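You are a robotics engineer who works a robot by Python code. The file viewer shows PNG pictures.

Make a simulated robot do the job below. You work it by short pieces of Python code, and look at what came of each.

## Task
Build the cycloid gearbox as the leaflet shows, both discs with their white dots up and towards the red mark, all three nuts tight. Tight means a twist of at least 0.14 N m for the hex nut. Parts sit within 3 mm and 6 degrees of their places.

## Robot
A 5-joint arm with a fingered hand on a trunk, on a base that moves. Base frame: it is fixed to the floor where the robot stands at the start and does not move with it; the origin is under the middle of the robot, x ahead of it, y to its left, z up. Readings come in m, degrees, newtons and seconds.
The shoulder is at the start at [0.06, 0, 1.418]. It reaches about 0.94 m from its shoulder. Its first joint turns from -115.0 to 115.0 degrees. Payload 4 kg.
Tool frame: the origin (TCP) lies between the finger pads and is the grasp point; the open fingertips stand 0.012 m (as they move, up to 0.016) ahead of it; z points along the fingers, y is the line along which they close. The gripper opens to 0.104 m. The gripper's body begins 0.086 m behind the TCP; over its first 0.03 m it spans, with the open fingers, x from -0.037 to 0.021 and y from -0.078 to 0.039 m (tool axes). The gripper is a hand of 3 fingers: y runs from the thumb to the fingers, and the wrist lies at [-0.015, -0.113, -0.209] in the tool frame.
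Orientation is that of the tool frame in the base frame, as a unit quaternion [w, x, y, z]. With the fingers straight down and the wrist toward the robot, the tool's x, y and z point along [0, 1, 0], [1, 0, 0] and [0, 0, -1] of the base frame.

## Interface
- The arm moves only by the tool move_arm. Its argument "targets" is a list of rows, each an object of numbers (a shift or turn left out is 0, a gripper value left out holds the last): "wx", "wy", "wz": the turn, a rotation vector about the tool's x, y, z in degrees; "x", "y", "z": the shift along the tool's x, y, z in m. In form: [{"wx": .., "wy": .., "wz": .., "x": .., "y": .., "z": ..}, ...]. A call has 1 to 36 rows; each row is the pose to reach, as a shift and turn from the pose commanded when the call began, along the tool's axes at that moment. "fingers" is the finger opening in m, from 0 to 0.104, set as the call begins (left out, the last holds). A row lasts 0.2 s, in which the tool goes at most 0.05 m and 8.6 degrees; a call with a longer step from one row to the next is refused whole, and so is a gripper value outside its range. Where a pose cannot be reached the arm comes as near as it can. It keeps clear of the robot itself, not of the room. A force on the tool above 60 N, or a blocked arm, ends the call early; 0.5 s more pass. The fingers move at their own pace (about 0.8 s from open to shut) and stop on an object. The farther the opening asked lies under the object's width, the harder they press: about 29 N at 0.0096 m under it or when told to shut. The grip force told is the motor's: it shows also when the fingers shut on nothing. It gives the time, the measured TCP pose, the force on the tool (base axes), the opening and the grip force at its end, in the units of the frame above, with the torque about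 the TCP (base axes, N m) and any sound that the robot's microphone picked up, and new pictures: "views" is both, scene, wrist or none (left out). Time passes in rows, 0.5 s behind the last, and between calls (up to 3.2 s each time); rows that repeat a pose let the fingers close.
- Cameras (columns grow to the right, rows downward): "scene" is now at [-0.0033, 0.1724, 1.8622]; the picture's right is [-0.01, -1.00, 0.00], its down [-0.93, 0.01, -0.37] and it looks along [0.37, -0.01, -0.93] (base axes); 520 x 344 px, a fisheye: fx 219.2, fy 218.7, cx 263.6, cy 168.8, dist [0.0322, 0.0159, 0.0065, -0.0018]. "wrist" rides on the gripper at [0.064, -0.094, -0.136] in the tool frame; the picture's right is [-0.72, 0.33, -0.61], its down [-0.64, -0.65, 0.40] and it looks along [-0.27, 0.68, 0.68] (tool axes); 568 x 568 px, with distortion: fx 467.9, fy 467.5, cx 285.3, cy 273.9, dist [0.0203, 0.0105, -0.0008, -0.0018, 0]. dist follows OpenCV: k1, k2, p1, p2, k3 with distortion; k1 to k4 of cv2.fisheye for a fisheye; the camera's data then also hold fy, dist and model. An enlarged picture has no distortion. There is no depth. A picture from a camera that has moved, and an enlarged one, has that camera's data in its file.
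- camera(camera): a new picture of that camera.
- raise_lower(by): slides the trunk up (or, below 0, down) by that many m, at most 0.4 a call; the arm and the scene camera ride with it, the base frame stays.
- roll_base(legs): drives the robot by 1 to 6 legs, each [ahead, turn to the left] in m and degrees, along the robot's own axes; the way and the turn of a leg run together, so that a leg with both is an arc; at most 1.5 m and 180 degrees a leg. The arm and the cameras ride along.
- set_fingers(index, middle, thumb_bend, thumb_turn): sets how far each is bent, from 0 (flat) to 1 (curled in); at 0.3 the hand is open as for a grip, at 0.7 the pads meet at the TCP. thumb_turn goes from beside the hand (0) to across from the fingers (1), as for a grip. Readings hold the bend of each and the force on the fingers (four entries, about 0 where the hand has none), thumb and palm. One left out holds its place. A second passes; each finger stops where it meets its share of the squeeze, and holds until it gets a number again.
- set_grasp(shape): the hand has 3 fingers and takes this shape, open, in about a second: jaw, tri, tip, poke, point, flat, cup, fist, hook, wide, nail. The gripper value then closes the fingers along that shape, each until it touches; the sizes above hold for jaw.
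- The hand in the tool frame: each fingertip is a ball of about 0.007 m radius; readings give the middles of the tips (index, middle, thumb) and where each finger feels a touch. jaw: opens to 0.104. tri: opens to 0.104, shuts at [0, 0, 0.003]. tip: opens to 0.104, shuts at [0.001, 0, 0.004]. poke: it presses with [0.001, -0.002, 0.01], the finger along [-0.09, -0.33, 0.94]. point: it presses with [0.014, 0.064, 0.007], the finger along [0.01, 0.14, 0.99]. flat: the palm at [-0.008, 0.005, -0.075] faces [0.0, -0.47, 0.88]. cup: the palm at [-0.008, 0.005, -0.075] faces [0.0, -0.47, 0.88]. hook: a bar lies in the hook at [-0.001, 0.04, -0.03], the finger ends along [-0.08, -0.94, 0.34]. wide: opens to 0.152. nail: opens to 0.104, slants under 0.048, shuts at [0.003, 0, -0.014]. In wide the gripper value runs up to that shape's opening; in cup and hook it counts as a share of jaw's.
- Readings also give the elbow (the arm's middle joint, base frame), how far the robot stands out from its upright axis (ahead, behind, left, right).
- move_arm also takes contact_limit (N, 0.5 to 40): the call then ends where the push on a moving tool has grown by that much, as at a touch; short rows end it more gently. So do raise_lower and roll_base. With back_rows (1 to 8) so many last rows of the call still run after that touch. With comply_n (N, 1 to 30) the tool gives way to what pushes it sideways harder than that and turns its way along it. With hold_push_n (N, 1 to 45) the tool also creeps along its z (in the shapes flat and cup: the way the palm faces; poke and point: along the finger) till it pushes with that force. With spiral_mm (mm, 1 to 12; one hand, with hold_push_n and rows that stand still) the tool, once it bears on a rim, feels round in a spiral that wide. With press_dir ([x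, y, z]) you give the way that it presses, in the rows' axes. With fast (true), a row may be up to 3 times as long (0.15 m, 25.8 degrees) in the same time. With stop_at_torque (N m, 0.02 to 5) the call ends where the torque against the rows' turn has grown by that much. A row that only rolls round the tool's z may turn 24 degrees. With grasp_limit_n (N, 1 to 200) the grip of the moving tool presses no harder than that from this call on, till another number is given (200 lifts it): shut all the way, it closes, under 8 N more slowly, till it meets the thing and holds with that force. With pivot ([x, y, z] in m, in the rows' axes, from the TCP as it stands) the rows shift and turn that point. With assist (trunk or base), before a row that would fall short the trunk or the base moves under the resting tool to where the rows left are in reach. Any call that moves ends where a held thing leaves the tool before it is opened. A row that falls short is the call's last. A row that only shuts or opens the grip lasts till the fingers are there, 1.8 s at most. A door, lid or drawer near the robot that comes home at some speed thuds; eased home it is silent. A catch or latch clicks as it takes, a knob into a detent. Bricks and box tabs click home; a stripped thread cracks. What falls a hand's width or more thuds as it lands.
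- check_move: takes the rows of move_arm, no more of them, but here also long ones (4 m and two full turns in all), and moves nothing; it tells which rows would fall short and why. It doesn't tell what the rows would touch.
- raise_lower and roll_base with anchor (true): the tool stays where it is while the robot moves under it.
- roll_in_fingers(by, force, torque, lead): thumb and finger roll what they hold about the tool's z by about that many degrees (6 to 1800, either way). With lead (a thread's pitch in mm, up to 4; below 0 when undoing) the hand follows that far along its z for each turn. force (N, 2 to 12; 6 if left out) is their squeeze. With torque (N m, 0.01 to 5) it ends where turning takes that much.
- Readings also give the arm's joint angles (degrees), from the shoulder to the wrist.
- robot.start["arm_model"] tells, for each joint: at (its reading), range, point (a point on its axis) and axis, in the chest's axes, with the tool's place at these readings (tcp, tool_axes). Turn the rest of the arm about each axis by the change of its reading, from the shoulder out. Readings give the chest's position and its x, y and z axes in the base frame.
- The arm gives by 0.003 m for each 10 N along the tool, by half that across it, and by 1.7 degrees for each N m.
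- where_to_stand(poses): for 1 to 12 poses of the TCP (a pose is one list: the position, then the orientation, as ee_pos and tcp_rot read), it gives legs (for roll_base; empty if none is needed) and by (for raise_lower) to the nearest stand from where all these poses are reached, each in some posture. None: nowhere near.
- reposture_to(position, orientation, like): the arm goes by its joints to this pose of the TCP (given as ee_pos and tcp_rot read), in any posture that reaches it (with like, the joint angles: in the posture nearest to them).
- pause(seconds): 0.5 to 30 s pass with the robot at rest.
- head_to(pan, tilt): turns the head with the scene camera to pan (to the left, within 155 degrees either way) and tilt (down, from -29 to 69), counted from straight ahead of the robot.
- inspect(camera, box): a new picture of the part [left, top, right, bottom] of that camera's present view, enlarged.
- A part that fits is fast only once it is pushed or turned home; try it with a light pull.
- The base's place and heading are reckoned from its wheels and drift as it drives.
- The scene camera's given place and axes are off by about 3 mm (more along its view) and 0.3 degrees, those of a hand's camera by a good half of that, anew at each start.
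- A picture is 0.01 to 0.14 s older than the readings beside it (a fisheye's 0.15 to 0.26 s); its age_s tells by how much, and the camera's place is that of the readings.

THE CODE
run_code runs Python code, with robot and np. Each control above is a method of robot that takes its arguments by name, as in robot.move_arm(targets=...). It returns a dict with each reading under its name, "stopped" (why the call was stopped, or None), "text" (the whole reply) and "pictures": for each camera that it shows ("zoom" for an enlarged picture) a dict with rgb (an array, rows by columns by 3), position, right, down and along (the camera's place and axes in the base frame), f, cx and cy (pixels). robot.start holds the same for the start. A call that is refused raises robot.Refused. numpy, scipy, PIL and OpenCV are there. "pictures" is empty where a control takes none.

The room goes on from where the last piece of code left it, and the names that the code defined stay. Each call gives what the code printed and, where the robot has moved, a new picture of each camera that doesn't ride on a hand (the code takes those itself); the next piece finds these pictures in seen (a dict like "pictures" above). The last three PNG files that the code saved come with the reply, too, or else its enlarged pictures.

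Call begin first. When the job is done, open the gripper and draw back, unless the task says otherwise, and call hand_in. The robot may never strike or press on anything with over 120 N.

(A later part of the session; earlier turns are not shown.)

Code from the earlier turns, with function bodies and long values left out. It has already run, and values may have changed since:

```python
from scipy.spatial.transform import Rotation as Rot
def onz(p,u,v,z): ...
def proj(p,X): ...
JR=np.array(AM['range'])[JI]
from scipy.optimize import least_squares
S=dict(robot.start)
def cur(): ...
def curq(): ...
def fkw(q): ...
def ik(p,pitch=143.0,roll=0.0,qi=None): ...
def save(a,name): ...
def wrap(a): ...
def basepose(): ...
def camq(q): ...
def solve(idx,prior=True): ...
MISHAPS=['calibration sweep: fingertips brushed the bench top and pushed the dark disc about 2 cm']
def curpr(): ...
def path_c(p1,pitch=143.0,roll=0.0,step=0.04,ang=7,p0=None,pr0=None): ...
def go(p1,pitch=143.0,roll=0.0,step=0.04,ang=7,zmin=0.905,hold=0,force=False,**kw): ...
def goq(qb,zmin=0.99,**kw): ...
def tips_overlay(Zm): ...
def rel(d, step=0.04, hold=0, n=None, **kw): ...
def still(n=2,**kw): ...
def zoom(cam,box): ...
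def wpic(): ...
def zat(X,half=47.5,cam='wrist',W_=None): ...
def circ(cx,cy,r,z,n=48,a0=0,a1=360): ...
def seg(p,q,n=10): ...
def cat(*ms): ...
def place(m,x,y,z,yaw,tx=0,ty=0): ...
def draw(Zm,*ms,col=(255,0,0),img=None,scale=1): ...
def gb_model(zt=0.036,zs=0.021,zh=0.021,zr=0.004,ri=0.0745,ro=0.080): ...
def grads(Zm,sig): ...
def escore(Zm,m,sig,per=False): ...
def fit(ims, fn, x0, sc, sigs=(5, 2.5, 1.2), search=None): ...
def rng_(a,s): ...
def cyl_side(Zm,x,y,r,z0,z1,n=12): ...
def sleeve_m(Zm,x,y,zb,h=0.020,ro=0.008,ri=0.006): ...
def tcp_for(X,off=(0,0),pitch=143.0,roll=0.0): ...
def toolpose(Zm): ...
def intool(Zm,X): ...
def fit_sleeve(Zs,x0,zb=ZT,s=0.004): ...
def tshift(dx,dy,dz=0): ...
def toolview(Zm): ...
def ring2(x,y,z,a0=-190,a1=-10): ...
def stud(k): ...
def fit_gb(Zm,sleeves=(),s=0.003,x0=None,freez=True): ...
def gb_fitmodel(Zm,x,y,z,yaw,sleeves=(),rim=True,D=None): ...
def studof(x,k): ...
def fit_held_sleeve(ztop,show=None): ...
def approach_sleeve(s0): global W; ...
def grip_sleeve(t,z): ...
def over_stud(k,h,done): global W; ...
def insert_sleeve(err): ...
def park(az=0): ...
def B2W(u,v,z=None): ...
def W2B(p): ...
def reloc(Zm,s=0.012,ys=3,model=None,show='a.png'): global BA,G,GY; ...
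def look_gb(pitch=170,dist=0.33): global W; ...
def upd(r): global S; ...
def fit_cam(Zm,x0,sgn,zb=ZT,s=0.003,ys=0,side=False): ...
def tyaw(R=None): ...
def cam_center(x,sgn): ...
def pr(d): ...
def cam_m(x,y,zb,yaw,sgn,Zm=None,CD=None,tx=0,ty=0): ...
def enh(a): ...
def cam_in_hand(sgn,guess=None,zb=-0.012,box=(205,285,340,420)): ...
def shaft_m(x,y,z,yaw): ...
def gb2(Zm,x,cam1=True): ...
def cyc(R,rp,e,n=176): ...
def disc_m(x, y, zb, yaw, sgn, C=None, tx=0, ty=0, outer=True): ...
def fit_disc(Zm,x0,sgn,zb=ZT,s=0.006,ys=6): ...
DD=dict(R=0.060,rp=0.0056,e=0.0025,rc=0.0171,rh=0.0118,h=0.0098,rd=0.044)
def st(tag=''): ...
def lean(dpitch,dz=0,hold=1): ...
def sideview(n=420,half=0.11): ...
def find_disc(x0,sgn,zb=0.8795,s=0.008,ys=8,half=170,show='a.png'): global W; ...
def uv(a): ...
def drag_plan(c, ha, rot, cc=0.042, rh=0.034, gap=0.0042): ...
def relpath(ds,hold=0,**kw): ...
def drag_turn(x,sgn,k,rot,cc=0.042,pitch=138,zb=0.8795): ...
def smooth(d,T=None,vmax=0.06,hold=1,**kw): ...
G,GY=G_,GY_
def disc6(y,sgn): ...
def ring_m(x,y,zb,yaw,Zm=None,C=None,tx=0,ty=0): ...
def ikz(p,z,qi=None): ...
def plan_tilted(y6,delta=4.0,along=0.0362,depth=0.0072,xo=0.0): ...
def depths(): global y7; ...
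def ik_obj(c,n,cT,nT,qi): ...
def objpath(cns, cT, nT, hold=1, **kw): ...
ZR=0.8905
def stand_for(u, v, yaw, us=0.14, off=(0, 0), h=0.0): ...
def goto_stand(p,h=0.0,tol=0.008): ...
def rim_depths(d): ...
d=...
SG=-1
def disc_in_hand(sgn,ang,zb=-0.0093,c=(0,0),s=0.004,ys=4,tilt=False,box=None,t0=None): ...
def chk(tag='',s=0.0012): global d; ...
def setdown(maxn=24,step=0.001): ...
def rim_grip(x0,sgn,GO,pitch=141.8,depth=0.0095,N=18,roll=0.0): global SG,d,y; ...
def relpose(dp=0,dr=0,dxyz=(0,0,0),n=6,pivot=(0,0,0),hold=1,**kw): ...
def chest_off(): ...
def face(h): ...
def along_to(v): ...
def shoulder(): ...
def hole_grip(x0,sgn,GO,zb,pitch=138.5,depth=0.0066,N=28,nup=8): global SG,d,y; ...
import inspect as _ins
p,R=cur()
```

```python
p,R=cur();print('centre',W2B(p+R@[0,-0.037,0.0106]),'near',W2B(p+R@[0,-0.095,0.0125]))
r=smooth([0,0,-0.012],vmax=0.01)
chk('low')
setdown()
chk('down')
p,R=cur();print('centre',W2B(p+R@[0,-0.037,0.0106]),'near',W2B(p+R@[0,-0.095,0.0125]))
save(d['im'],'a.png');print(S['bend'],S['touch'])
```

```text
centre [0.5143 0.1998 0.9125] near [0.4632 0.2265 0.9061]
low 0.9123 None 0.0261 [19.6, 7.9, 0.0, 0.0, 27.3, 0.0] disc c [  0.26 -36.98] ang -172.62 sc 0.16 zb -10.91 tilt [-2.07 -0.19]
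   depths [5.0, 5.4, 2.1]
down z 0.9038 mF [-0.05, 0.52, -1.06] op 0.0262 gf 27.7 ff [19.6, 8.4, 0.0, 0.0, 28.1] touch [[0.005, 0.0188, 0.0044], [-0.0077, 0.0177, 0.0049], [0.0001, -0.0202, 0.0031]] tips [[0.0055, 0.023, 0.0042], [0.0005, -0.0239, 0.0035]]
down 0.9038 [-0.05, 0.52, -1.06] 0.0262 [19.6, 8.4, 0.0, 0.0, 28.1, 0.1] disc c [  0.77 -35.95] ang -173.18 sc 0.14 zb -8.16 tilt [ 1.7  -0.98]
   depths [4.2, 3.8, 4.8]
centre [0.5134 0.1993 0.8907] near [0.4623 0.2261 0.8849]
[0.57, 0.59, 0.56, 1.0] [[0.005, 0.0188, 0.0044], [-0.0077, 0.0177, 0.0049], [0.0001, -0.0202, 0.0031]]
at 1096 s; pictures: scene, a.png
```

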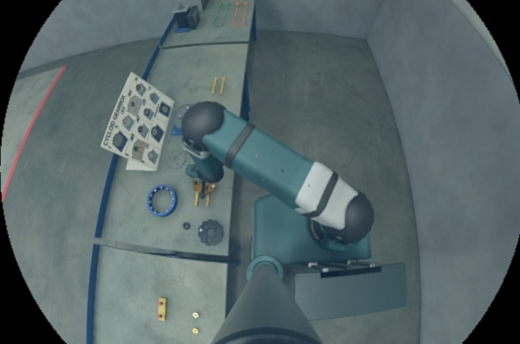

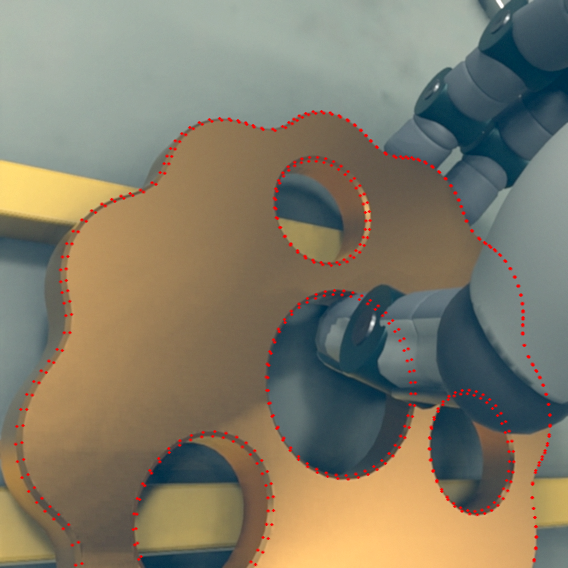

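```python
still(6,fingers=0.036);st('open');print(S['bend'],S['fingertips'])
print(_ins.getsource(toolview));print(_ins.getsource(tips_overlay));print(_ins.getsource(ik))
Zm=zoom('wrist',[170,230,470,530]);T=toolview(Zm)
from PIL import Image,ImageDraw
im=Image.fromarray(enh(T['rgb'])).resize((1136,1136));dr=ImageDraw.Draw(im)
def tp(X): 
    u=proj(T,np.array([X[0],-X[1],-X[2]]));return (float(u[0])*2,float(u[1])*2)
for yy in np.arange(-0.08,0.0401,0.01):
    dr.line([tp((0,yy,z)) for z in np.arange(-0.06,0.0101,0.005)],fill=(255,0,0));dr.text(tp((0,yy,0.01)),'y%d'%round(yy*1000),fill=(255,255,0))
for z in np.arange(-0.06,0.0101,0.01):
    dr.line([tp((0,yy,z)) for yy in np.arange(-0.08,0.0401,0.005)],fill=(0,255,0));dr.text(tp((0,0.0,z)),'z%d'%round(z*1000),fill=(0,255,255))
for f in S['fingertips']:
    u=tp(f);dr.ellipse([u[0]-4,u[1]-4,u[0]+4,u[1]+4],fill=(255,0,255))
im.save('a.png')
print([ (j['range']) for j in robot.start['arm_model']['joints']] if 'joints' in robot.start['arm_model'] else robot.start['arm_model'])
```

```text
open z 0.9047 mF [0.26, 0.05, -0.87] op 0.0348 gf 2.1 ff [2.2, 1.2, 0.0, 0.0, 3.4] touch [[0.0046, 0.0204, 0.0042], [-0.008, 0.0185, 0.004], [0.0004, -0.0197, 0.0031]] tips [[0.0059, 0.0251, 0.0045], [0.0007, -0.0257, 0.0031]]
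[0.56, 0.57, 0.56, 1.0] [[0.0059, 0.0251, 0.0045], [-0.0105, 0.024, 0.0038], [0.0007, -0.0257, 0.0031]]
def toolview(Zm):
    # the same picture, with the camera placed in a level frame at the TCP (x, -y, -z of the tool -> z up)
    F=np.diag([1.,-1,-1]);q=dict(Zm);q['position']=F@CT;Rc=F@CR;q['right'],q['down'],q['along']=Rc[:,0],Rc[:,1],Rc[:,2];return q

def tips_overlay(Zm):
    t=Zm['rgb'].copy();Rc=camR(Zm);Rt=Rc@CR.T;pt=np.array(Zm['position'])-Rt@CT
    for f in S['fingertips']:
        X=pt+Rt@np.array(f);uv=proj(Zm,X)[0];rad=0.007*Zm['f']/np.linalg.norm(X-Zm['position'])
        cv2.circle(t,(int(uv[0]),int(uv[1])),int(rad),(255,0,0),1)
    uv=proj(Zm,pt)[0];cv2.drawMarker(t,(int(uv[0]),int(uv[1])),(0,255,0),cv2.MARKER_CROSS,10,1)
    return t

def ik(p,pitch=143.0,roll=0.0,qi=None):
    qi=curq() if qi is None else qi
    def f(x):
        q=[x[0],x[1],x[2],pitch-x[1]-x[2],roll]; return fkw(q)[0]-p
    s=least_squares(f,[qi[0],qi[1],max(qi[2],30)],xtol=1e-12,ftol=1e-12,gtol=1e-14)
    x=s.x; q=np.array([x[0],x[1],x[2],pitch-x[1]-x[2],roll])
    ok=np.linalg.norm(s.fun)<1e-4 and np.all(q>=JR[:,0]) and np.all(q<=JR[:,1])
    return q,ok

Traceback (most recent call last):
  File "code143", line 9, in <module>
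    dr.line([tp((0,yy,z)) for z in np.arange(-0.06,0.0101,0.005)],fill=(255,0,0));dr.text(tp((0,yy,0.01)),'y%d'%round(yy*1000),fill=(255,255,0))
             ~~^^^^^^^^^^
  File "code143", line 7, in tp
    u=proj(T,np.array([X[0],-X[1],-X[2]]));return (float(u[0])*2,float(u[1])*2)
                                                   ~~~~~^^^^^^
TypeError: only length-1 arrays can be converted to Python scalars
at 1099 s; pictures: scene, 1295_zoom.png
```

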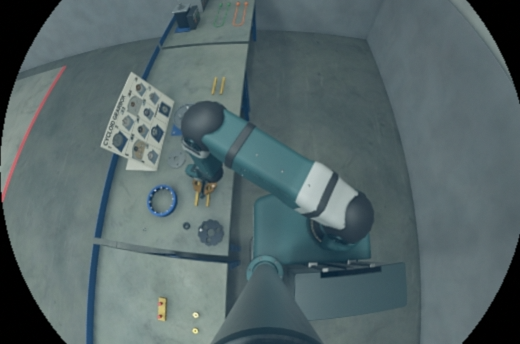

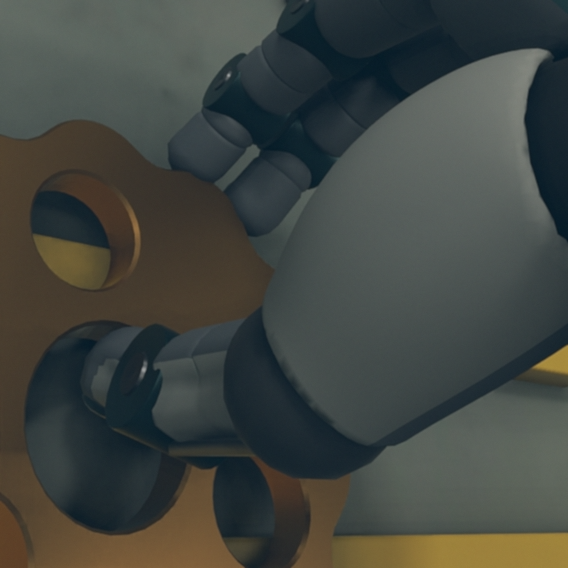

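```python
still(6,fingers=0.041);st('open');print(S['bend'],S['fingertips'])
def gridtool(box=[170,230,470,530],name='a.png',x=0.0):
    Zm=zoom('wrist',box);T=toolview(Zm)
    im=Image.fromarray(enh(T['rgb'])).resize((1136,1136));dr=ImageDraw.Draw(im)
    def tp(X): 
        u=proj(T,np.array([X[0],-X[1],-X[2]]))[0];return (float(u[0])*2,float(u[1])*2)
    for yy in np.arange(-0.08,0.0401,0.01):
        dr.line([tp((x,yy,z)) for z in np.arange(-0.06,0.0101,0.005)],fill=(255,0,0));dr.text(tp((x,yy,0.01)),'y%d'%round(yy*1000),fill=(255,255,0))
    for z in np.arange(-0.06,0.0101,0.01):
        dr.line([tp((x,yy,z)) for yy in np.arange(-0.08,0.0401,0.005)],fill=(0,255,0));dr.text(tp((x,-0.01,z)),'z%d'%round(z*1000),fill=(0,255,255))
    for f in S['fingertips']:
        u=tp(f);dr.ellipse([u[0]-4,u[1]-4,u[0]+4,u[1]+4],fill=(255,0,255))
    im.save(name)
gridtool()
print(JR)
```

```text
open z 0.9046 mF [0.15, -0.24, 0.42] op 0.0389 gf 0.1 ff [0.0, 0.1, 0.0, 0.0, 0.1] touch None tips [[0.006, 0.0268, 0.0044], [-0.0008, -0.0276, 0.003]]
[0.54, 0.54, 0.55, 1.0] [[0.006, 0.0268, 0.0044], [-0.0116, 0.0278, 0.0045], [-0.0008, -0.0276, 0.003]]
[[-112.  112.]
 [ -18.  155.]
 [   2.  147.]
 [-115.  115.]
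 [-172.  172.]]
at 1101 s; pictures: scene, a.png
```

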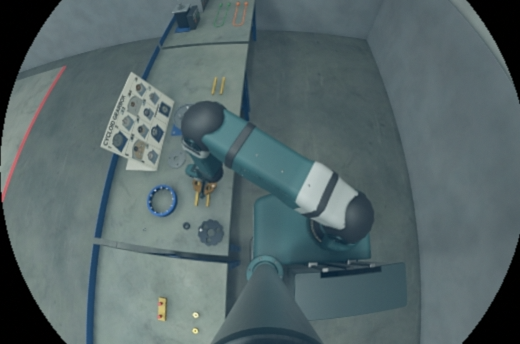

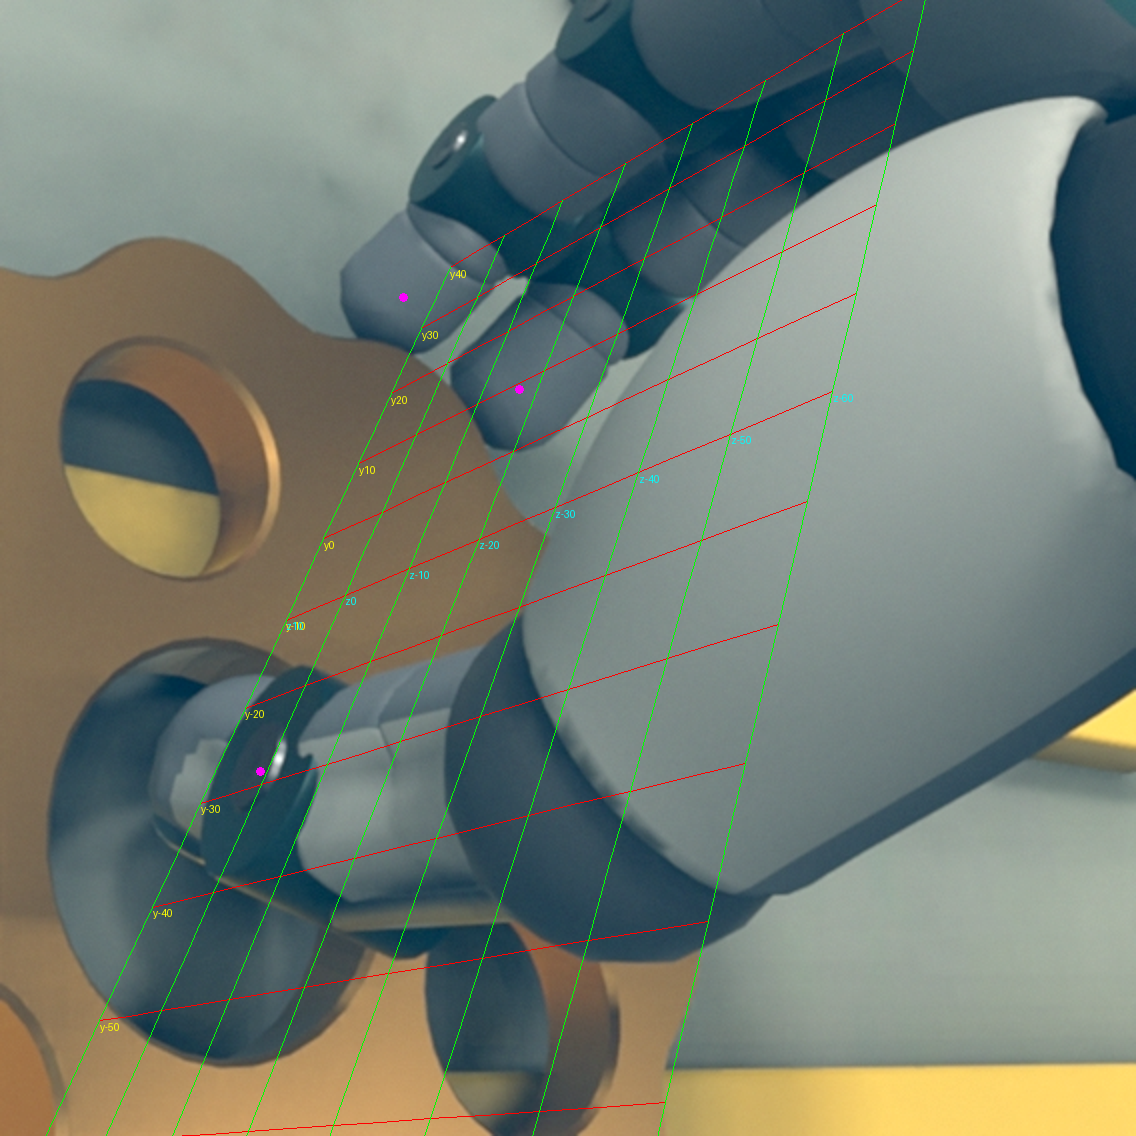

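```python
d=disc_in_hand(SG,d['ang'],zb=-0.0075,c=d['c'],tilt=True,s=0.002,ys=2,t0=(3,0));print(rim_depths(d),curpr())
f=np.array(S['fingertips'][0]);f[0]=0
r=relpose(dp=-6.0,dxyz=(0,0,-0.001),n=10,pivot=f,contact_limit=4);st()
d=disc_in_hand(SG,d['ang'],zb=d['zb']+0.007,c=d['c'],tilt=True,s=0.002,ys=2,t0=(10,0));print(rim_depths(d),curpr())
p,R=cur();print([np.round(W2B(p+R@np.array(f)),4) for f in S['fingertips']])
save(d['im'],'a.png')
```

```text
disc c [  0.41 -35.42] ang -173.25 sc 0.14 zb -10.41 tilt [3.41 0.13]
[0.1, 0.2, 1.9] (np.float64(139.5), np.float64(0.1))
 z 0.8975 mF None op 0.0388 gf 0.0 ff [0.0, 0.0, 0.0, 0.0, 0.2] touch None tips [[0.006, 0.0268, 0.0044], [-0.0008, -0.0276, 0.003]]
disc c [  0.59 -33.97] ang -173.16 sc 0.13 zb -0.34 tilt [10.29  0.13]
[2.8, 2.7, 11.1] (np.float64(132.7), np.float64(0.0))
[array([0.5724, 0.1755, 0.898 ]), array([0.5651, 0.1594, 0.898 ]), array([0.5215, 0.1943, 0.8896])]
at 1103 s; pictures: scene, a.png
```

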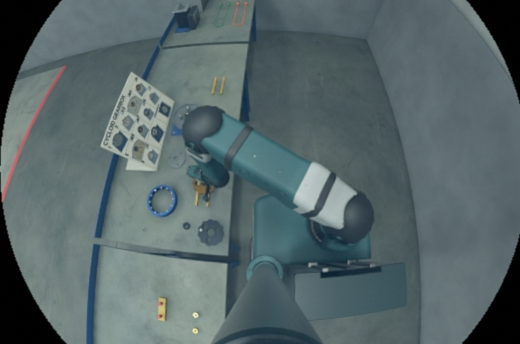

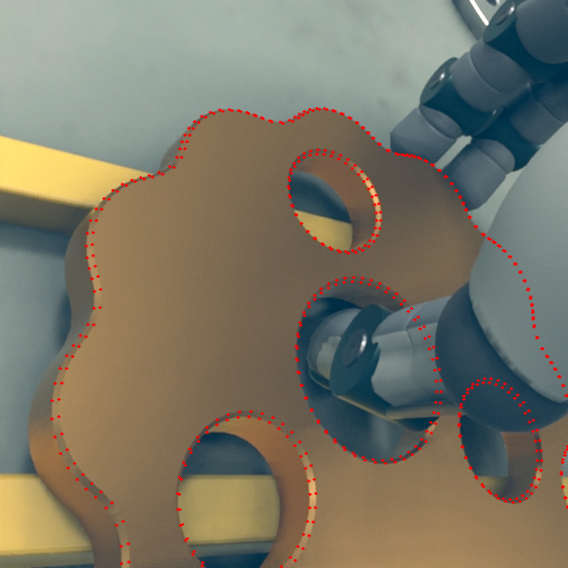

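```python
f=np.array(S['fingertips'][2]);f[0]=0
r=relpose(dp=1.5,dxyz=(0,0,-0.0017),n=6,pivot=f,contact_limit=4);st()
d=disc_in_hand(SG,d['ang'],zb=d['zb']+0.001,c=d['c'],tilt=True,s=0.002,ys=2,t0=(8.8,0));print(rim_depths(d),curpr())
p,R=cur();print([np.round(W2B(p+R@np.array(f)),4) for f in S['fingertips']])
still(14,fingers=0.0,grasp_limit_n=28);st('shut');chk()
for i in range(7):
    r=rel([0,0,0.002],hold=2);chk('up');print('     ',S['fingertips'][2],S['touch'])
    if r['stopped'] or S['opening']<0.015 or min(rim_depths(d))<2.0: break
save(d['im'],'a.png');st()
```

```text
STOP stopped in row 7: the force on the tool changed by as much as was asked; the commanded pose now lies on the row's line, as far along as the tool got
 z 0.8965 mF None op 0.0411 gf 0.1 ff [0.1, 0.0, 0.0, 0.0, 0.0] touch None tips [[0.006, 0.0268, 0.0044], [0.0002, -0.0292, 0.0018]]
disc c [  0.67 -35.25] ang -173.27 sc 0.12 zb 0.33 tilt [ 9.08 -0.02]
[4.6, 4.5, 10.8] (np.float64(134.0), np.float64(0.0))
[array([0.5733, 0.1742, 0.8963]), array([0.5661, 0.1581, 0.8964]), array([0.5212, 0.1947, 0.8902])]
shut z 0.8961 mF [-0.56, -0.12, 0.15] op 0.0277 gf 27.9 ff [18.3, 8.9, 0.1, 0.1, 29.4] touch [[0.0051, 0.0175, 0.0041], [-0.0093, 0.0173, 0.0023], [-0.0008, -0.0219, 0.0003]] tips [[0.0058, 0.022, 0.0033], [0.0001, -0.025, 0.0031]]
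 0.8961 [-0.56, -0.12, 0.15] 0.0277 [18.3, 8.9, 0.1, 0.1, 29.4, 0.0] disc c [  0.7  -35.44] ang -173.36 sc 0.12 zb 1.01 tilt [8.99 0.06]
   depths [4.9, 5.9, 12.1]
up 0.8963 [-0.32, -0.15, -3.18] 0.0275 [18.3, 8.8, 0.1, 0.0, 26.9, 0.0] disc c [  0.64 -35.57] ang -173.32 sc 0.12 zb 0.64 tilt [ 8.49 -0.28]
   depths [5.1, 5.9, 11.8]
      [0.0001, -0.025, 0.0031] [[0.005, 0.018, 0.0036], [-0.0082, 0.0169, 0.0028], [-0.0002, -0.0207, 0.0002]]
up 0.8994 [0.25, -0.14, -3.64] 0.0273 [18.0, 8.7, 0.0, 0.1, 27.7, 0.0] disc c [  0.94 -35.77] ang -173.40 sc 0.13 zb 0.14 tilt [7.84 1.05]
   depths [5.1, 6.0, 11.5]
      [0.0001, -0.025, 0.0031] [[0.0053, 0.0177, 0.004], [-0.0078, 0.0172, 0.0031], [-0.0003, -0.0212, 0.0003]]
up 0.8997 [-0.46, -0.1, -6.25] 0.0273 [17.9, 8.9, 0.0, 0.0, 27.9, 0.1] disc c [  1.11 -35.84] ang -173.46 sc 0.13 zb 0.01 tilt [7.66 1.67]
   depths [5.1, 6.1, 11.4]
      [0.0001, -0.025, 0.0031] [[0.0045, 0.0174, 0.0041], [-0.009, 0.0159, 0.0032], [-0.0006, -0.0212, 0.0011]]
up 0.9049 [-0.09, -0.15, -6.1] 0.0273 [17.9, 9.0, 0.0, 0.1, 27.8, 0.0] disc c [  1.2  -35.92] ang -173.51 sc 0.12 zb 0.07 tilt [7.67 1.81]
   depths [5.2, 6.2, 11.4]
      [0.0001, -0.025, 0.0031] [[0.0037, 0.0176, 0.0044], [-0.0077, 0.0157, 0.0028], [0.0003, -0.0204, 0.001]]
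up 0.9064 [0.36, 0.29, -6.16] 0.0273 [17.8, 9.0, 0.0, 0.0, 27.8, 0.0] disc c [  1.16 -35.9 ] ang -173.44 sc 0.12 zb 0.03 tilt [7.62 1.62]
   depths [5.2, 6.2, 11.4]
      [0.0001, -0.025, 0.0031] [[0.0048, 0.0181, 0.0034], [-0.007, 0.0163, 0.0034], [0.0, -0.0208, 0.0012]]
up 0.9079 [-0.01, -0.32, -6.37] 0.0273 [17.9, 9.0, 0.1, 0.0, 27.7, 0.0] disc c [  1.17 -35.88] ang -173.50 sc 0.13 zb 0.03 tilt [7.66 1.76]
   depths [5.2, 6.2, 11.4]
      [0.0001, -0.025, 0.0031] [[0.0053, 0.0182, 0.004], [-0.0083, 0.0168, 0.0033], [0.0011, -0.0211, 0.0006]]
up 0.9113 [-0.08, 0.09, -6.34] 0.0273 [17.9, 9.0, 0.0, 0.0, 27.8, 0.0] disc c [  1.19 -35.9 ] ang -173.48 sc 0.13 zb 0.03 tilt [7.65 1.67]
   depths [5.2, 6.2, 11.4]
      [0.0001, -0.025, 0.0031] [[0.005, 0.0182, 0.0038], [-0.0069, 0.0159, 0.0031], [0.0003, -0.0213, 0.001]]
 z 0.9113 mF [-0.08, 0.09, -6.34] op 0.0273 gf 28.1 ff [17.9, 9.0, 0.0, 0.0, 27.8] touch [[0.005, 0.0182, 0.0038], [-0.0069, 0.0159, 0.0031], [0.0003, -0.0213, 0.001]] tips [[0.0058, 0.022, 0.0033], [0.0001, -0.025, 0.0031]]
at 1114 s; pictures: scene, a.png
```

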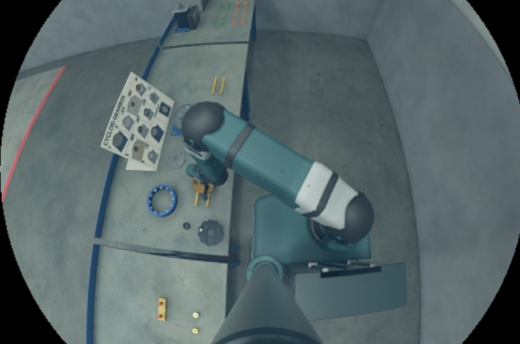

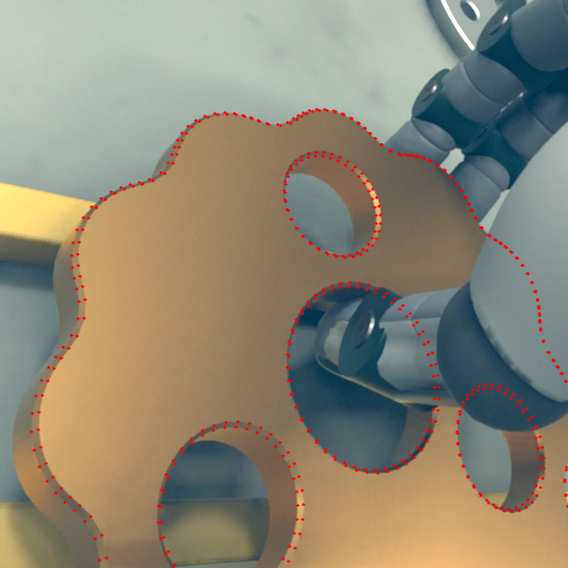

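```python
r=relpose(dp=-6,dxyz=(0,0,0.05),n=16);chk('tilt');print(curpr(),W2B(cur()[0]))
p,R=cur();print('centre',W2B(p+R@[0,-0.036,0.0]),'near',W2B(p+R@[0,-0.095,0.008]))
sp,r_=stand_for(0.6476,-0.1408,-6.5,shoulder()[0],(0.0012,-0.0359),-90);print(sp,r_)
assert min(rim_depths(d))>3.5 and rim_depths(d)[2]>10
along_to(0.30);chk('drive');print(W2B(cur()[0]))
save(d['im'],'a.png')
```

```text
tilt 0.9602 None 0.027 [17.4, 8.9, 0.0, 0.0, 27.7, 0.0] disc c [  2.69 -35.54] ang -174.87 sc 0.14 zb 0.34 tilt [7.72 1.2 ]
   depths [6.4, 6.4, 10.9]
(np.float64(128.2), np.float64(0.0)) [0.5459 0.182  0.9602]
centre [0.5151 0.1981 0.951 ] near [0.4663 0.2234 0.9281]
[ 0.068  -0.0311] 0.6173985923976989
base [  0.0724   0.305  -88.661 ] None
drive 0.9607 None 0.0272 [19.4, 9.6, 0.0, 0.0, 28.2, 0.1] disc c [  2.52 -35.69] ang -175.14 sc 0.14 zb 0.51 tilt [7.67 1.25]
   depths [6.6, 6.6, 11.0]
[0.5508 0.0096 0.9607]
at 1119 s; pictures: scene, a.png
```

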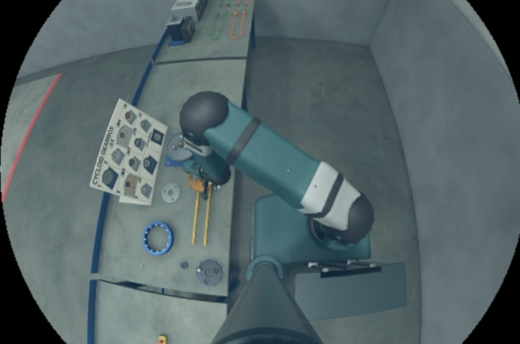

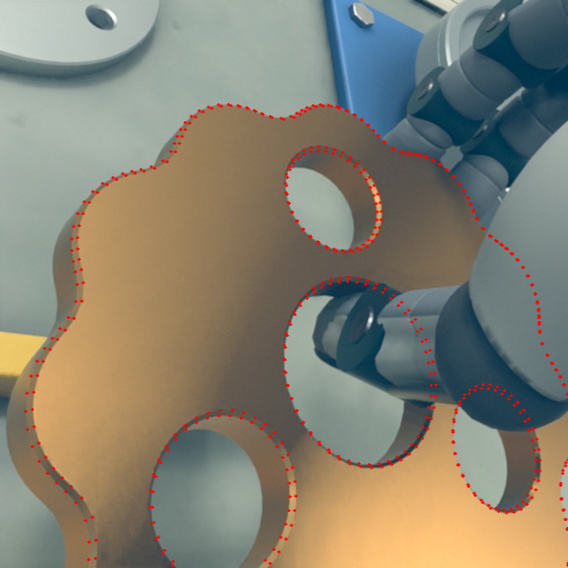

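```python
r=relpose(dp=4,dxyz=(0,0,0.045),n=14);chk('up');print(curpr(),W2B(cur()[0]))
yw=wrap(180-d['ang']);print('need yaw',yw)
sp,r_=stand_for(0.6476,-0.1408,yw,shoulder()[0]+0.007,d['c'],-88.7);print(sp,r_)
along_to(sp[1]);chk('drive');print(W2B(cur()[0]),shoulder())
W=wpic();save(W['rgb'],'b.png')
```

```text
up 1.006 None 0.0271 [19.4, 9.9, 0.0, 0.1, 28.0, 0.1] disc c [  2.7  -35.73] ang -175.34 sc 0.14 zb 0.86 tilt [7.79 1.35]
   depths [6.7, 6.8, 11.4]
(np.float64(131.9), np.float64(0.0)) [0.5505 0.0113 1.006 ]
need yaw -4.6619652608605975
[ 0.0798 -0.0524] 0.6026281861799296
base [  0.079   -0.0481 -89.161 ] None
drive 1.0064 None 0.0271 [19.3, 9.9, 0.0, 0.1, 27.2, 0.1] disc c [  2.66 -35.86] ang -175.35 sc 0.14 zb 1.01 tilt [7.69 1.77]
   depths [6.9, 7.2, 10.9]
[ 0.5589 -0.3471  1.0064] [ 0.0817 -0.1122  1.3606]
at 1125 s; pictures: scene, b.png
```

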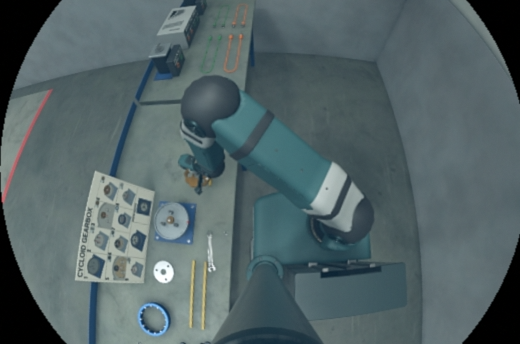

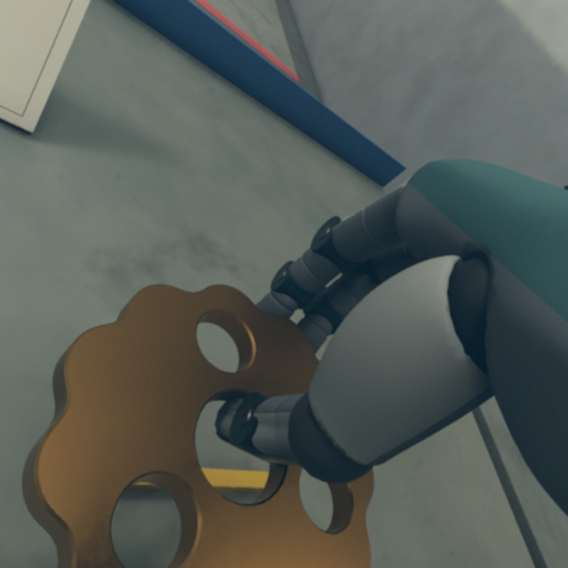

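```python
def sgo(p1,pitch=None,roll=None,vmax=0.08,hold=1,**kw):
    p0,_=cur();pi,ro=curpr();pitch=pi if pitch is None else pitch;roll=ro if roll is None else roll
    dd=np.array(p1)-p0;n=int(np.clip(np.ceil(max(1.6*np.linalg.norm(dd)/vmax/0.2,abs(pitch-pi)/1.5,abs(roll-ro)/3)),4,35))
    return relpose(dp=pitch-pi,dr=roll-ro,dxyz=dd,n=n,hold=hold,**kw)
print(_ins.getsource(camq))
best=[]
for u_ in np.arange(0.50,0.62,0.02):
  for v_ in np.arange(-0.24,-0.12,0.02):
    p=B2W(u_,v_,1.006);q,ok=ik(p,135.3,0);c=camq(q);px=proj(c,G+[0,0,0.02])[0]
    if ok and 120<px[0]<260 and 100<px[1]<220: best.append((round(u_,2),round(v_,2),px.round()))
print(best)
```

```text
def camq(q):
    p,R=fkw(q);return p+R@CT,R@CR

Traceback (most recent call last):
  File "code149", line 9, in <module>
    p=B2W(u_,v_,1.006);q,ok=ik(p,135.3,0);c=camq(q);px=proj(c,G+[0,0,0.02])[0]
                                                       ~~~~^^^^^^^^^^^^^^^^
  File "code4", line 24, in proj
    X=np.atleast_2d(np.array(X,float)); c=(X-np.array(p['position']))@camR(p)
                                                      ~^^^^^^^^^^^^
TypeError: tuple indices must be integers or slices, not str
at 1125 s; pictures: none, as the robot has not moved
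```

```python
def campic(q):
    c,Rc=camq(q);P=dict(W);P['position']=c;P['right'],P['down'],P['along']=Rc[:,0],Rc[:,1],Rc[:,2];return P
best=[]
for u_ in np.arange(0.50,0.64,0.02):
  for v_ in np.arange(-0.26,-0.12,0.02):
    p=B2W(u_,v_,1.006);q,ok=ik(p,135.3,0);px=proj(campic(q),G+[0,0,0.02])[0]
    if ok and 100<px[0]<260 and 100<px[1]<230: best.append((round(float(u_),2),round(float(v_),2),px.round().tolist()))
print(best)
```

```text
[(0.5, -0.22, [108.0, 122.0]), (0.5, -0.2, [152.0, 147.0]), (0.5, -0.18, [191.0, 171.0]), (0.5, -0.16, [226.0, 195.0]), (0.5, -0.14, [258.0, 220.0]), (0.52, -0.22, [101.0, 142.0]), (0.52, -0.2, [145.0, 167.0]), (0.52, -0.18, [184.0, 190.0]), (0.52, -0.16, [220.0, 214.0]), (0.54, -0.2, [137.0, 188.0]), (0.54, -0.18, [177.0, 211.0]), (0.56, -0.2, [127.0, 211.0])]
at 1125 s; pictures: none, as the robot has not moved
```

```python
r=sgo(B2W(0.53,-0.175,1.006),135.3);chk('view')
W=wpic();save(W['rgb'],'b.png')
Zm=zat(G+[0,0,0.01],140);reloc(Zm,s=0.018)
print(shoulder(),basepose())
```

```text
view 1.0057 None 0.0271 [18.7, 9.8, 0.0, 0.0, 26.3, 0.0] disc c [  3.34 -35.9 ] ang -176.24 sc 0.15 zb 1.04 tilt [7.41 2.67]
   depths [7.2, 7.7, 11.3]
reloc [-0.3554 -2.1962] -0.29316738713764323 0.1496481154803559
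[ 0.0821 -0.1098  1.3609] [  0.0797  -0.0491 -88.8678]
at 1129 s; pictures: scene, b.png, a.png
```

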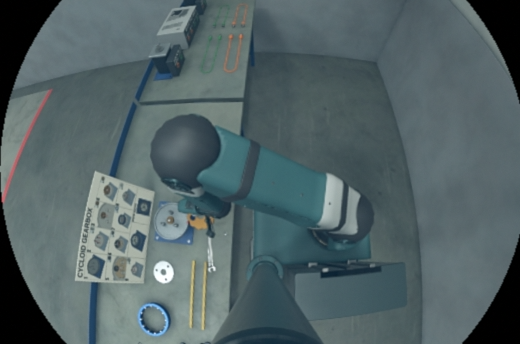

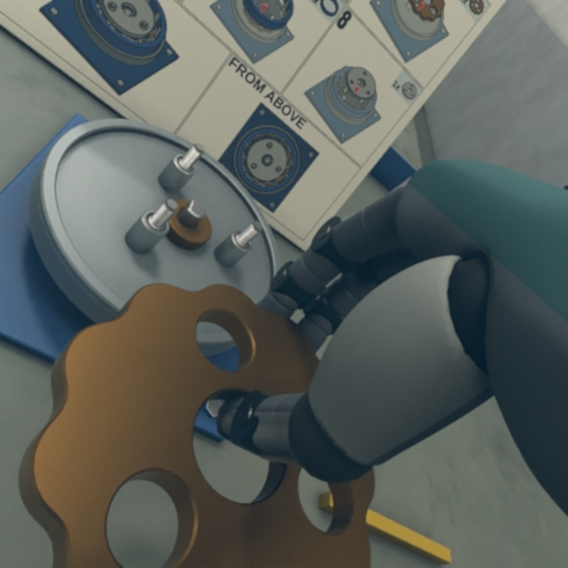

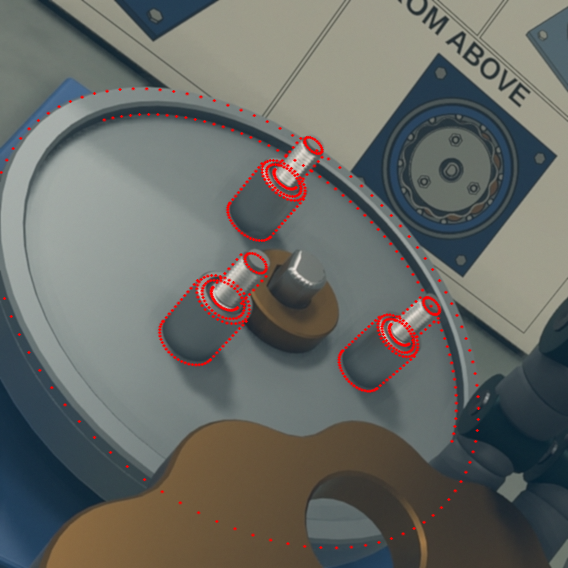

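```python
FF=np.diag([1.,-1,-1])
def disc_T(d):
    Rt=Rot.from_rotvec(np.radians([*d['tilt'],0])).as_matrix()@Rot.from_euler('z',d['ang']-90,degrees=True).as_matrix()
    return FF@(np.array([d['c'][0],-d['c'][1],d['zb']+DD['h']])-Rt[:,2]*DD['h']),FF@Rt   # bottom centre, axes in the tool
def obj_state(p,R,cT,RT):
    c=p+R@cT;A=R@RT;n=A[:,2];nb=np.array([n[:2]@uv(GY),n[:2]@uv(GY+90)])
    return W2B(c),wrap(np.degrees(np.arctan2(A[1,0],A[0,0]))-GY),np.degrees(np.arcsin(nb))
def solve_obj(cb,yawb,cT,RT,wy=1.0,tiltb=(0,0)):
    def f(q):
        c,yw,t=obj_state(*fkw(q),cT,RT)
        return np.r_[(c-cb)*1e4,wy*wrap(yw-yawb),t-np.array(tiltb)]
    s=least_squares(f,curq());return s.x,s.fun
cT,RT=disc_T(d);print(obj_state(*cur(),cT,RT))
for wy in (0.01,1,5):
    q,e=solve_obj([0.6476,-0.1408,0.98],180,cT,RT,wy);print(wy,q,q[1:4].sum(),obj_state(*fkw(q),cT,RT))
```

```text
(array([ 0.4952, -0.1636,  1.0019]), np.float64(173.77567718085731), array([0.2174, 2.7174]))
0.01 [-83.1867  59.8615 101.2505 -25.6183   3.8117] 135.4937474560498 (array([ 0.6476, -0.1408,  0.98  ]), np.float64(175.48388832560784), array([0.    , 0.0005]))
1 [-83.5437  59.8059 101.09   -25.3578   0.6301] 135.5380074186027 (array([ 0.6476, -0.1408,  0.98  ]), np.float64(178.10950662242908), array([0.1955, 2.2207]))
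5 [-83.7867  59.7732 100.9639 -25.118   -1.5068] 135.61899207292498 (array([ 0.6476, -0.1408,  0.98  ]), np.float64(179.87383203020852), array([0.3122, 3.7113]))
at 1129 s; pictures: none, as the robot has not moved
```

```python
b=basepose();along_to(b[1]-0.045)
r=sgo(B2W(0.53,-0.175,1.006),135.5,3.8);chk('view')
W=wpic();Zm=zat(G+[0,0,0.01],140);reloc(Zm,s=0.009)
cT,RT=disc_T(d)
for wy in (0.01,1):
    q,e=solve_obj([0.6476,-0.1408,0.98],180,cT,RT,wy);print(wy,q,q[1:4].sum(),obj_state(*fkw(q),cT,RT))
```

```text
base [  0.0823  -0.0956 -88.6678] None
view 1.0064 None 0.0019 [6.8, 0.0, 0.0, 0.0, 0.0, 0.1] disc c [  0.78 -34.29] ang -175.74 sc 0.02 zb 5.42 tilt [ 5.   10.44]
   depths [13.9, 15.6, 10.5]
reloc [ 4.0463 -0.2881] -0.06480134236374369 0.14797926605171757
0.01 [-87.0218  60.7651 100.451  -24.333   15.3546] 136.88310948724236 (array([ 0.6476, -0.1408,  0.98  ]), np.float64(170.96660405880954), array([0.    , 0.0011]))
1 [-87.6599  60.6255  99.9837 -23.5398   8.8428] 137.0694482307137 (array([ 0.6476, -0.1408,  0.98  ]), np.float64(176.3776995525394), array([0.0671, 4.4443]))
at 1132 s; pictures: scene, a.png
```

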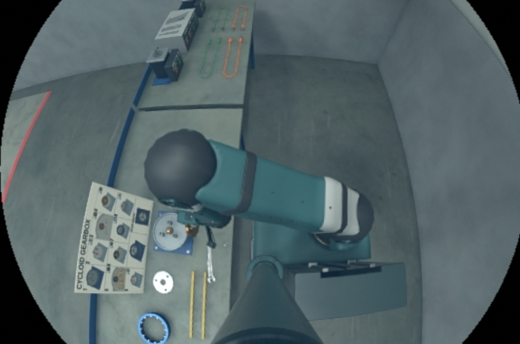

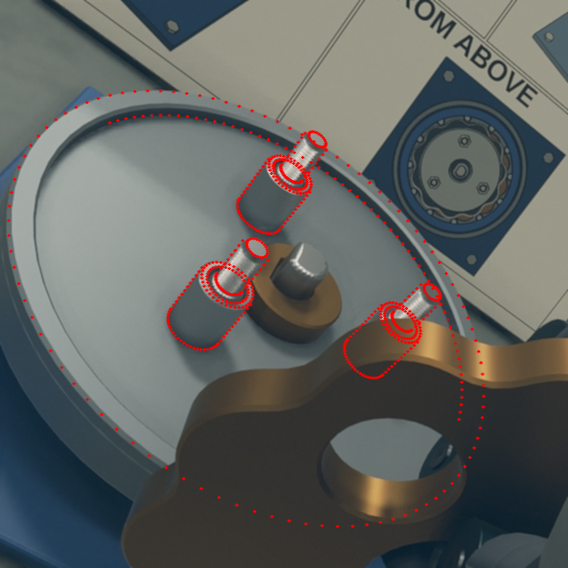

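```python
W=wpic();save(enh(W['rgb']),'a.png');print(S['text'][:1500])
Zs=zoom('scene',[150,180,260,290]);save(enh(Zs['rgb']),'b.png')
```

```text
clock: 1131.7
ee_pos: [0.5237, 0.0306, 1.0064]
tcp_rot: [0.022, 0.607, 0.792, 0.066]
wrist_force: [1.2, -0.1, -6.9]
torque: [0.09, 0.02, -0.03]
opening: 0.0019
grasp_force: 27.9
shape: jaw
bend: [0.72, 0.71, 0.71, 1.0]
finger forces: [6.8, 0.0, 0.0, 0.0, 0.0, 0.1]
fingertips: [[0.0052, 0.0011, 0.0029], [-0.0119, 0.0039, 0.0017], [-0.0018, 0.0017, -0.0018]]
touch: [[0.0061, 0.0072, -0.0132], -, -]
joint angles: [-83.9, 49.2, 0.0, 133.0, 0.0, -46.8, 3.8]
elbow: [0.3713, -0.0334, 1.5532]
joints allow a turn about the tool's z of: [0.0, 0.0]
trunk travel left (down, up): [-0.873, 0.117]
robot x, y, heading: [0.081, -0.0678, -66.0]
stands out: [0.286, 0.286, 0.486, 0.326]
chest position: [0.0808, -0.0691, 1.3608]
chest axes: [[0.4082, -0.9129, -0.0001], [0.9129, 0.4082, -0.0005], [0.0005, 0.0001, 1.0]]
head pan, tilt: [0.0, 68.1]
at 1132 s; pictures: a.png, b.png
```

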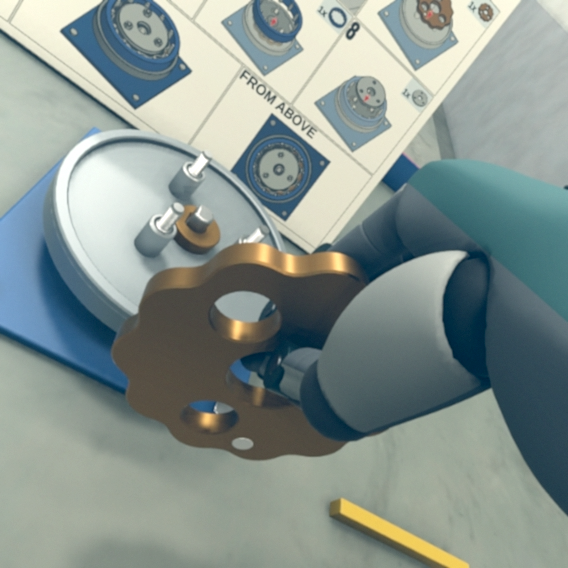

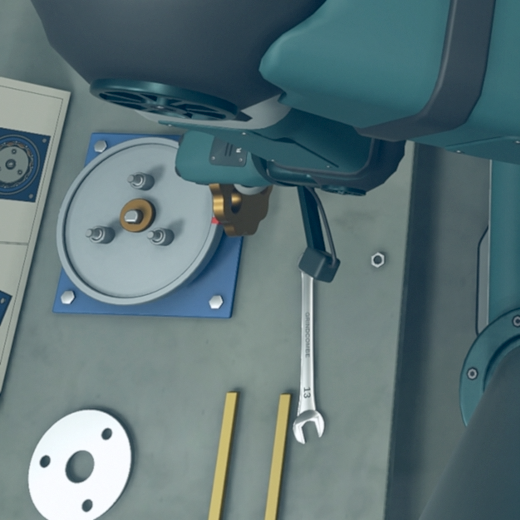

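```python
MISHAPS.append('orange disc swung upright in the fingers during a carry and hung on the index finger (not dropped)')
T=toolview(W)
def dm6(y,sgn): # top-face centre xyz, rotvec (deg)
    m=disc_m(0,0,-DD['h'],0,sgn);R=Rot.from_rotvec(np.radians(y[3:])).as_matrix();return m[0]@R.T+y[:3],m[1]@R.T
pts=np.array([[0.044,0,0],[0,0,0],[*(0.034*uv(210)),0],[*(0.034*uv(-30)),0]])
best=None
for order in ([[242,443],[262,380],[245,317],[210,416]],):
  for hs in ((210,-30),(90,-30),(210,90),(90,210),(-30,90),(-30,210)):
    pts=np.array([[0.044,0,0],[0,0,0],[*(0.034*uv(hs[0])),0],[*(0.034*uv(hs[1])),0]])
    R0=Rot.from_rotvec(np.radians([-85,0,0]))*Rot.from_euler('z',94,degrees=True)
    s=least_squares(lambda y:(proj(T,pts@Rot.from_rotvec(np.radians(y[3:])).as_matrix().T+y[:3])-np.array(order)).ravel(),np.r_[0,0,0,np.degrees(R0.as_rotvec())],x_scale=[1e-3]*3+[1]*3)
    print(hs,s.cost,s.x)
    if best is None or s.cost<best.cost: best=s
Zm=zoom('wrist',[100,210,380,490]);T=toolview(Zm)
y6,sc=fit(T,lambda y:dm6(y,-1),best.x,[5e-4]*3+[1]*3,sigs=(8,5,3,1.5))
print(y6,sc,Rot.from_rotvec(np.radians(y6[3:])).as_matrix());save(draw(T,dm6(y6,-1),img=enh(T['rgb'])),'a.png')
```

```text
(210, -30) 9.006679849222198 [ -0.0129  -0.0112  -0.0272 -47.3043  66.809  102.7291]
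(90, -30) 847.3228338202076 [ -0.0127  -0.0269  -0.0519 -84.277  -28.0809 143.7764]
(210, 90) 263.9923233963116 [  -0.0212   -0.0332   -0.0709   81.3075  184.3397 -148.4103]
(90, 210) 509.39299117857854 [  0.0059   0.0175  -0.001  -80.9255 -16.1369 175.7137]
(-30, 90) 2175.063933739574 [  0.0079  -0.0011  -0.0023   3.7792 118.5108   2.861 ]
(-30, 210) 3553.2053029796325 [  0.0042   0.029    0.0115 -73.3508 115.3669  22.6962]
[ -0.0037   0.0047  -0.0022 -57.3336  68.7759 103.2489] 0.1780323108979678 [[-0.4234 -0.8831 -0.2021]
 [ 0.1538 -0.2899  0.9446]
 [-0.8928  0.3688  0.2585]]
at 1132 s; pictures: a.png
```

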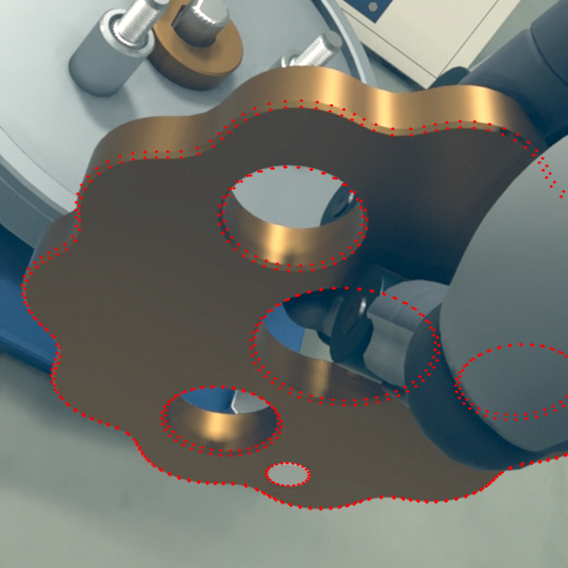

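```python
def hang(box=[100,210,400,510],sigs=(8,5,3,1.5),sgn=-1,show='a.png'):
    global y6
    Zm=zoom('wrist',box);T=toolview(Zm)
    y6,sc=fit(T,lambda y:dm6(y,sgn),y6,[5e-4]*3+[1]*3,sigs=sigs)
    save(draw(T,dm6(y6,sgn),img=enh(T['rgb'])),show)
    p,R=toolpose(Zm);A=R@FF@Rot.from_rotvec(np.radians(y6[3:])).as_matrix();c=p+R@FF@y6[:3];n=A[:,2]
    P=dm6(y6,sgn)[0]@FF@R.T+p;lo=P[np.argmin(P[:,2])]
    print('sc %.2f'%sc,'centre',W2B(c),'tilt %.1f'%np.degrees(np.arccos(n[2])),'tipdir %.1f'%wrap(np.degrees(np.arctan2(-n[1],-n[0]))-GY),'low',W2B(lo),'F',S.get('mean force'),S['finger forces'],S['opening'],'pitch',np.round(curpr(),1))
    return c,A
along_to(0.287);still(3);c,A=hang();print(tyaw()-GY,W2B(cur()[0]))
W=wpic();save(enh(W['rgb']),'b.png')
```

```text
base [  0.0681   0.2868 -88.203 ] None
sc 0.19 centre [0.5111 0.2047 1.0023] tilt 82.7 tipdir 4.7 low [0.5043 0.206  0.9452] F [0.07, 0.21, -6.27] [8.8, 0.0, 0.0, 0.0, 0.0, 0.1] 0.0005 pitch [135.4   3.8]
-7.460856738503974 [0.517  0.2089 1.0064]
at 1135 s; pictures: scene, a.png, b.png
```

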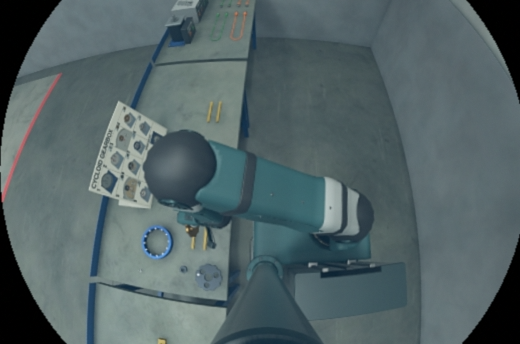

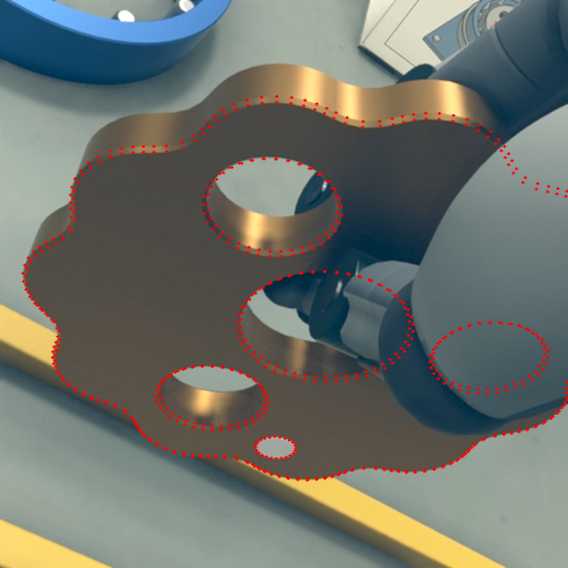

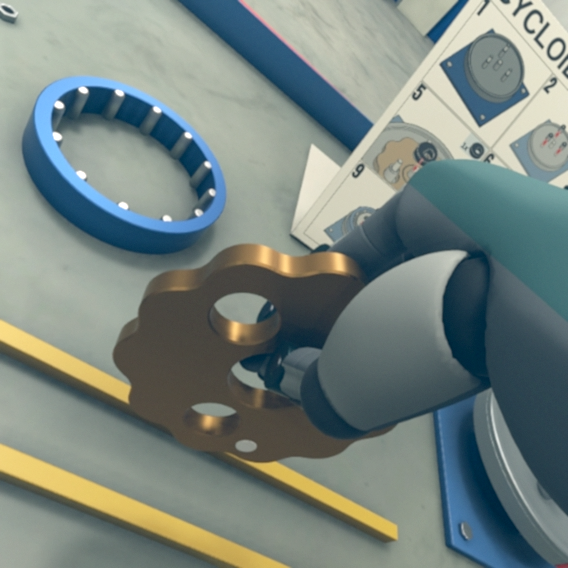

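```python
for px in [(0,322),(0,335),(396,527),(386,536),(0,447),(0,464),(250,551)]:
    print(px,W2B(onz(W,px[0],px[1],ZR)))
r=sgo(B2W(0.466,0.178,0.955),138,3.8);c,A=hang()
for i in range(16):
    r=rel([0,0,-0.0015],hold=2)
    if S['mean force'][2]>-3: break
st();c,A=hang()
```

```text
(0, 322) [0.5468 0.2987 0.8905]
(0, 335) [0.5408 0.295  0.8905]
(396, 527) [0.5464 0.0163 0.8905]
(386, 536) [0.5373 0.0263 0.8905]
(0, 447) [0.4949 0.2668 0.8905]
(0, 464) [0.4888 0.263  0.8905]
(250, 551) [0.4955 0.1306 0.8905]
sc 0.18 centre [0.4582 0.1753 0.9533] tilt 80.0 tipdir -0.1 low [0.4489 0.1774 0.8966] F None [8.8, 0.1, 0.0, 0.0, 0.0, 0.0] 0.0005 pitch [138.    3.8]
 z 0.9384 mF [0.5, 0.4, -1.44] op 0.0005 gf 28.2 ff [9.9, 0.0, 0.0, 0.1, 0.0] touch [[0.0072, 0.0064, -0.0136], None, None] tips [[0.0052, 0.0011, 0.0029], [-0.0018, 0.0017, -0.0018]]
sc 0.16 centre [0.461  0.1753 0.9368] tilt 79.6 tipdir 0.2 low [0.4512 0.1772 0.8801] F [0.5, 0.4, -1.44] [9.9, 0.0, 0.0, 0.1, 0.0, 0.0] 0.0005 pitch [138.    3.8]
at 1146 s; pictures: scene, a.png
```

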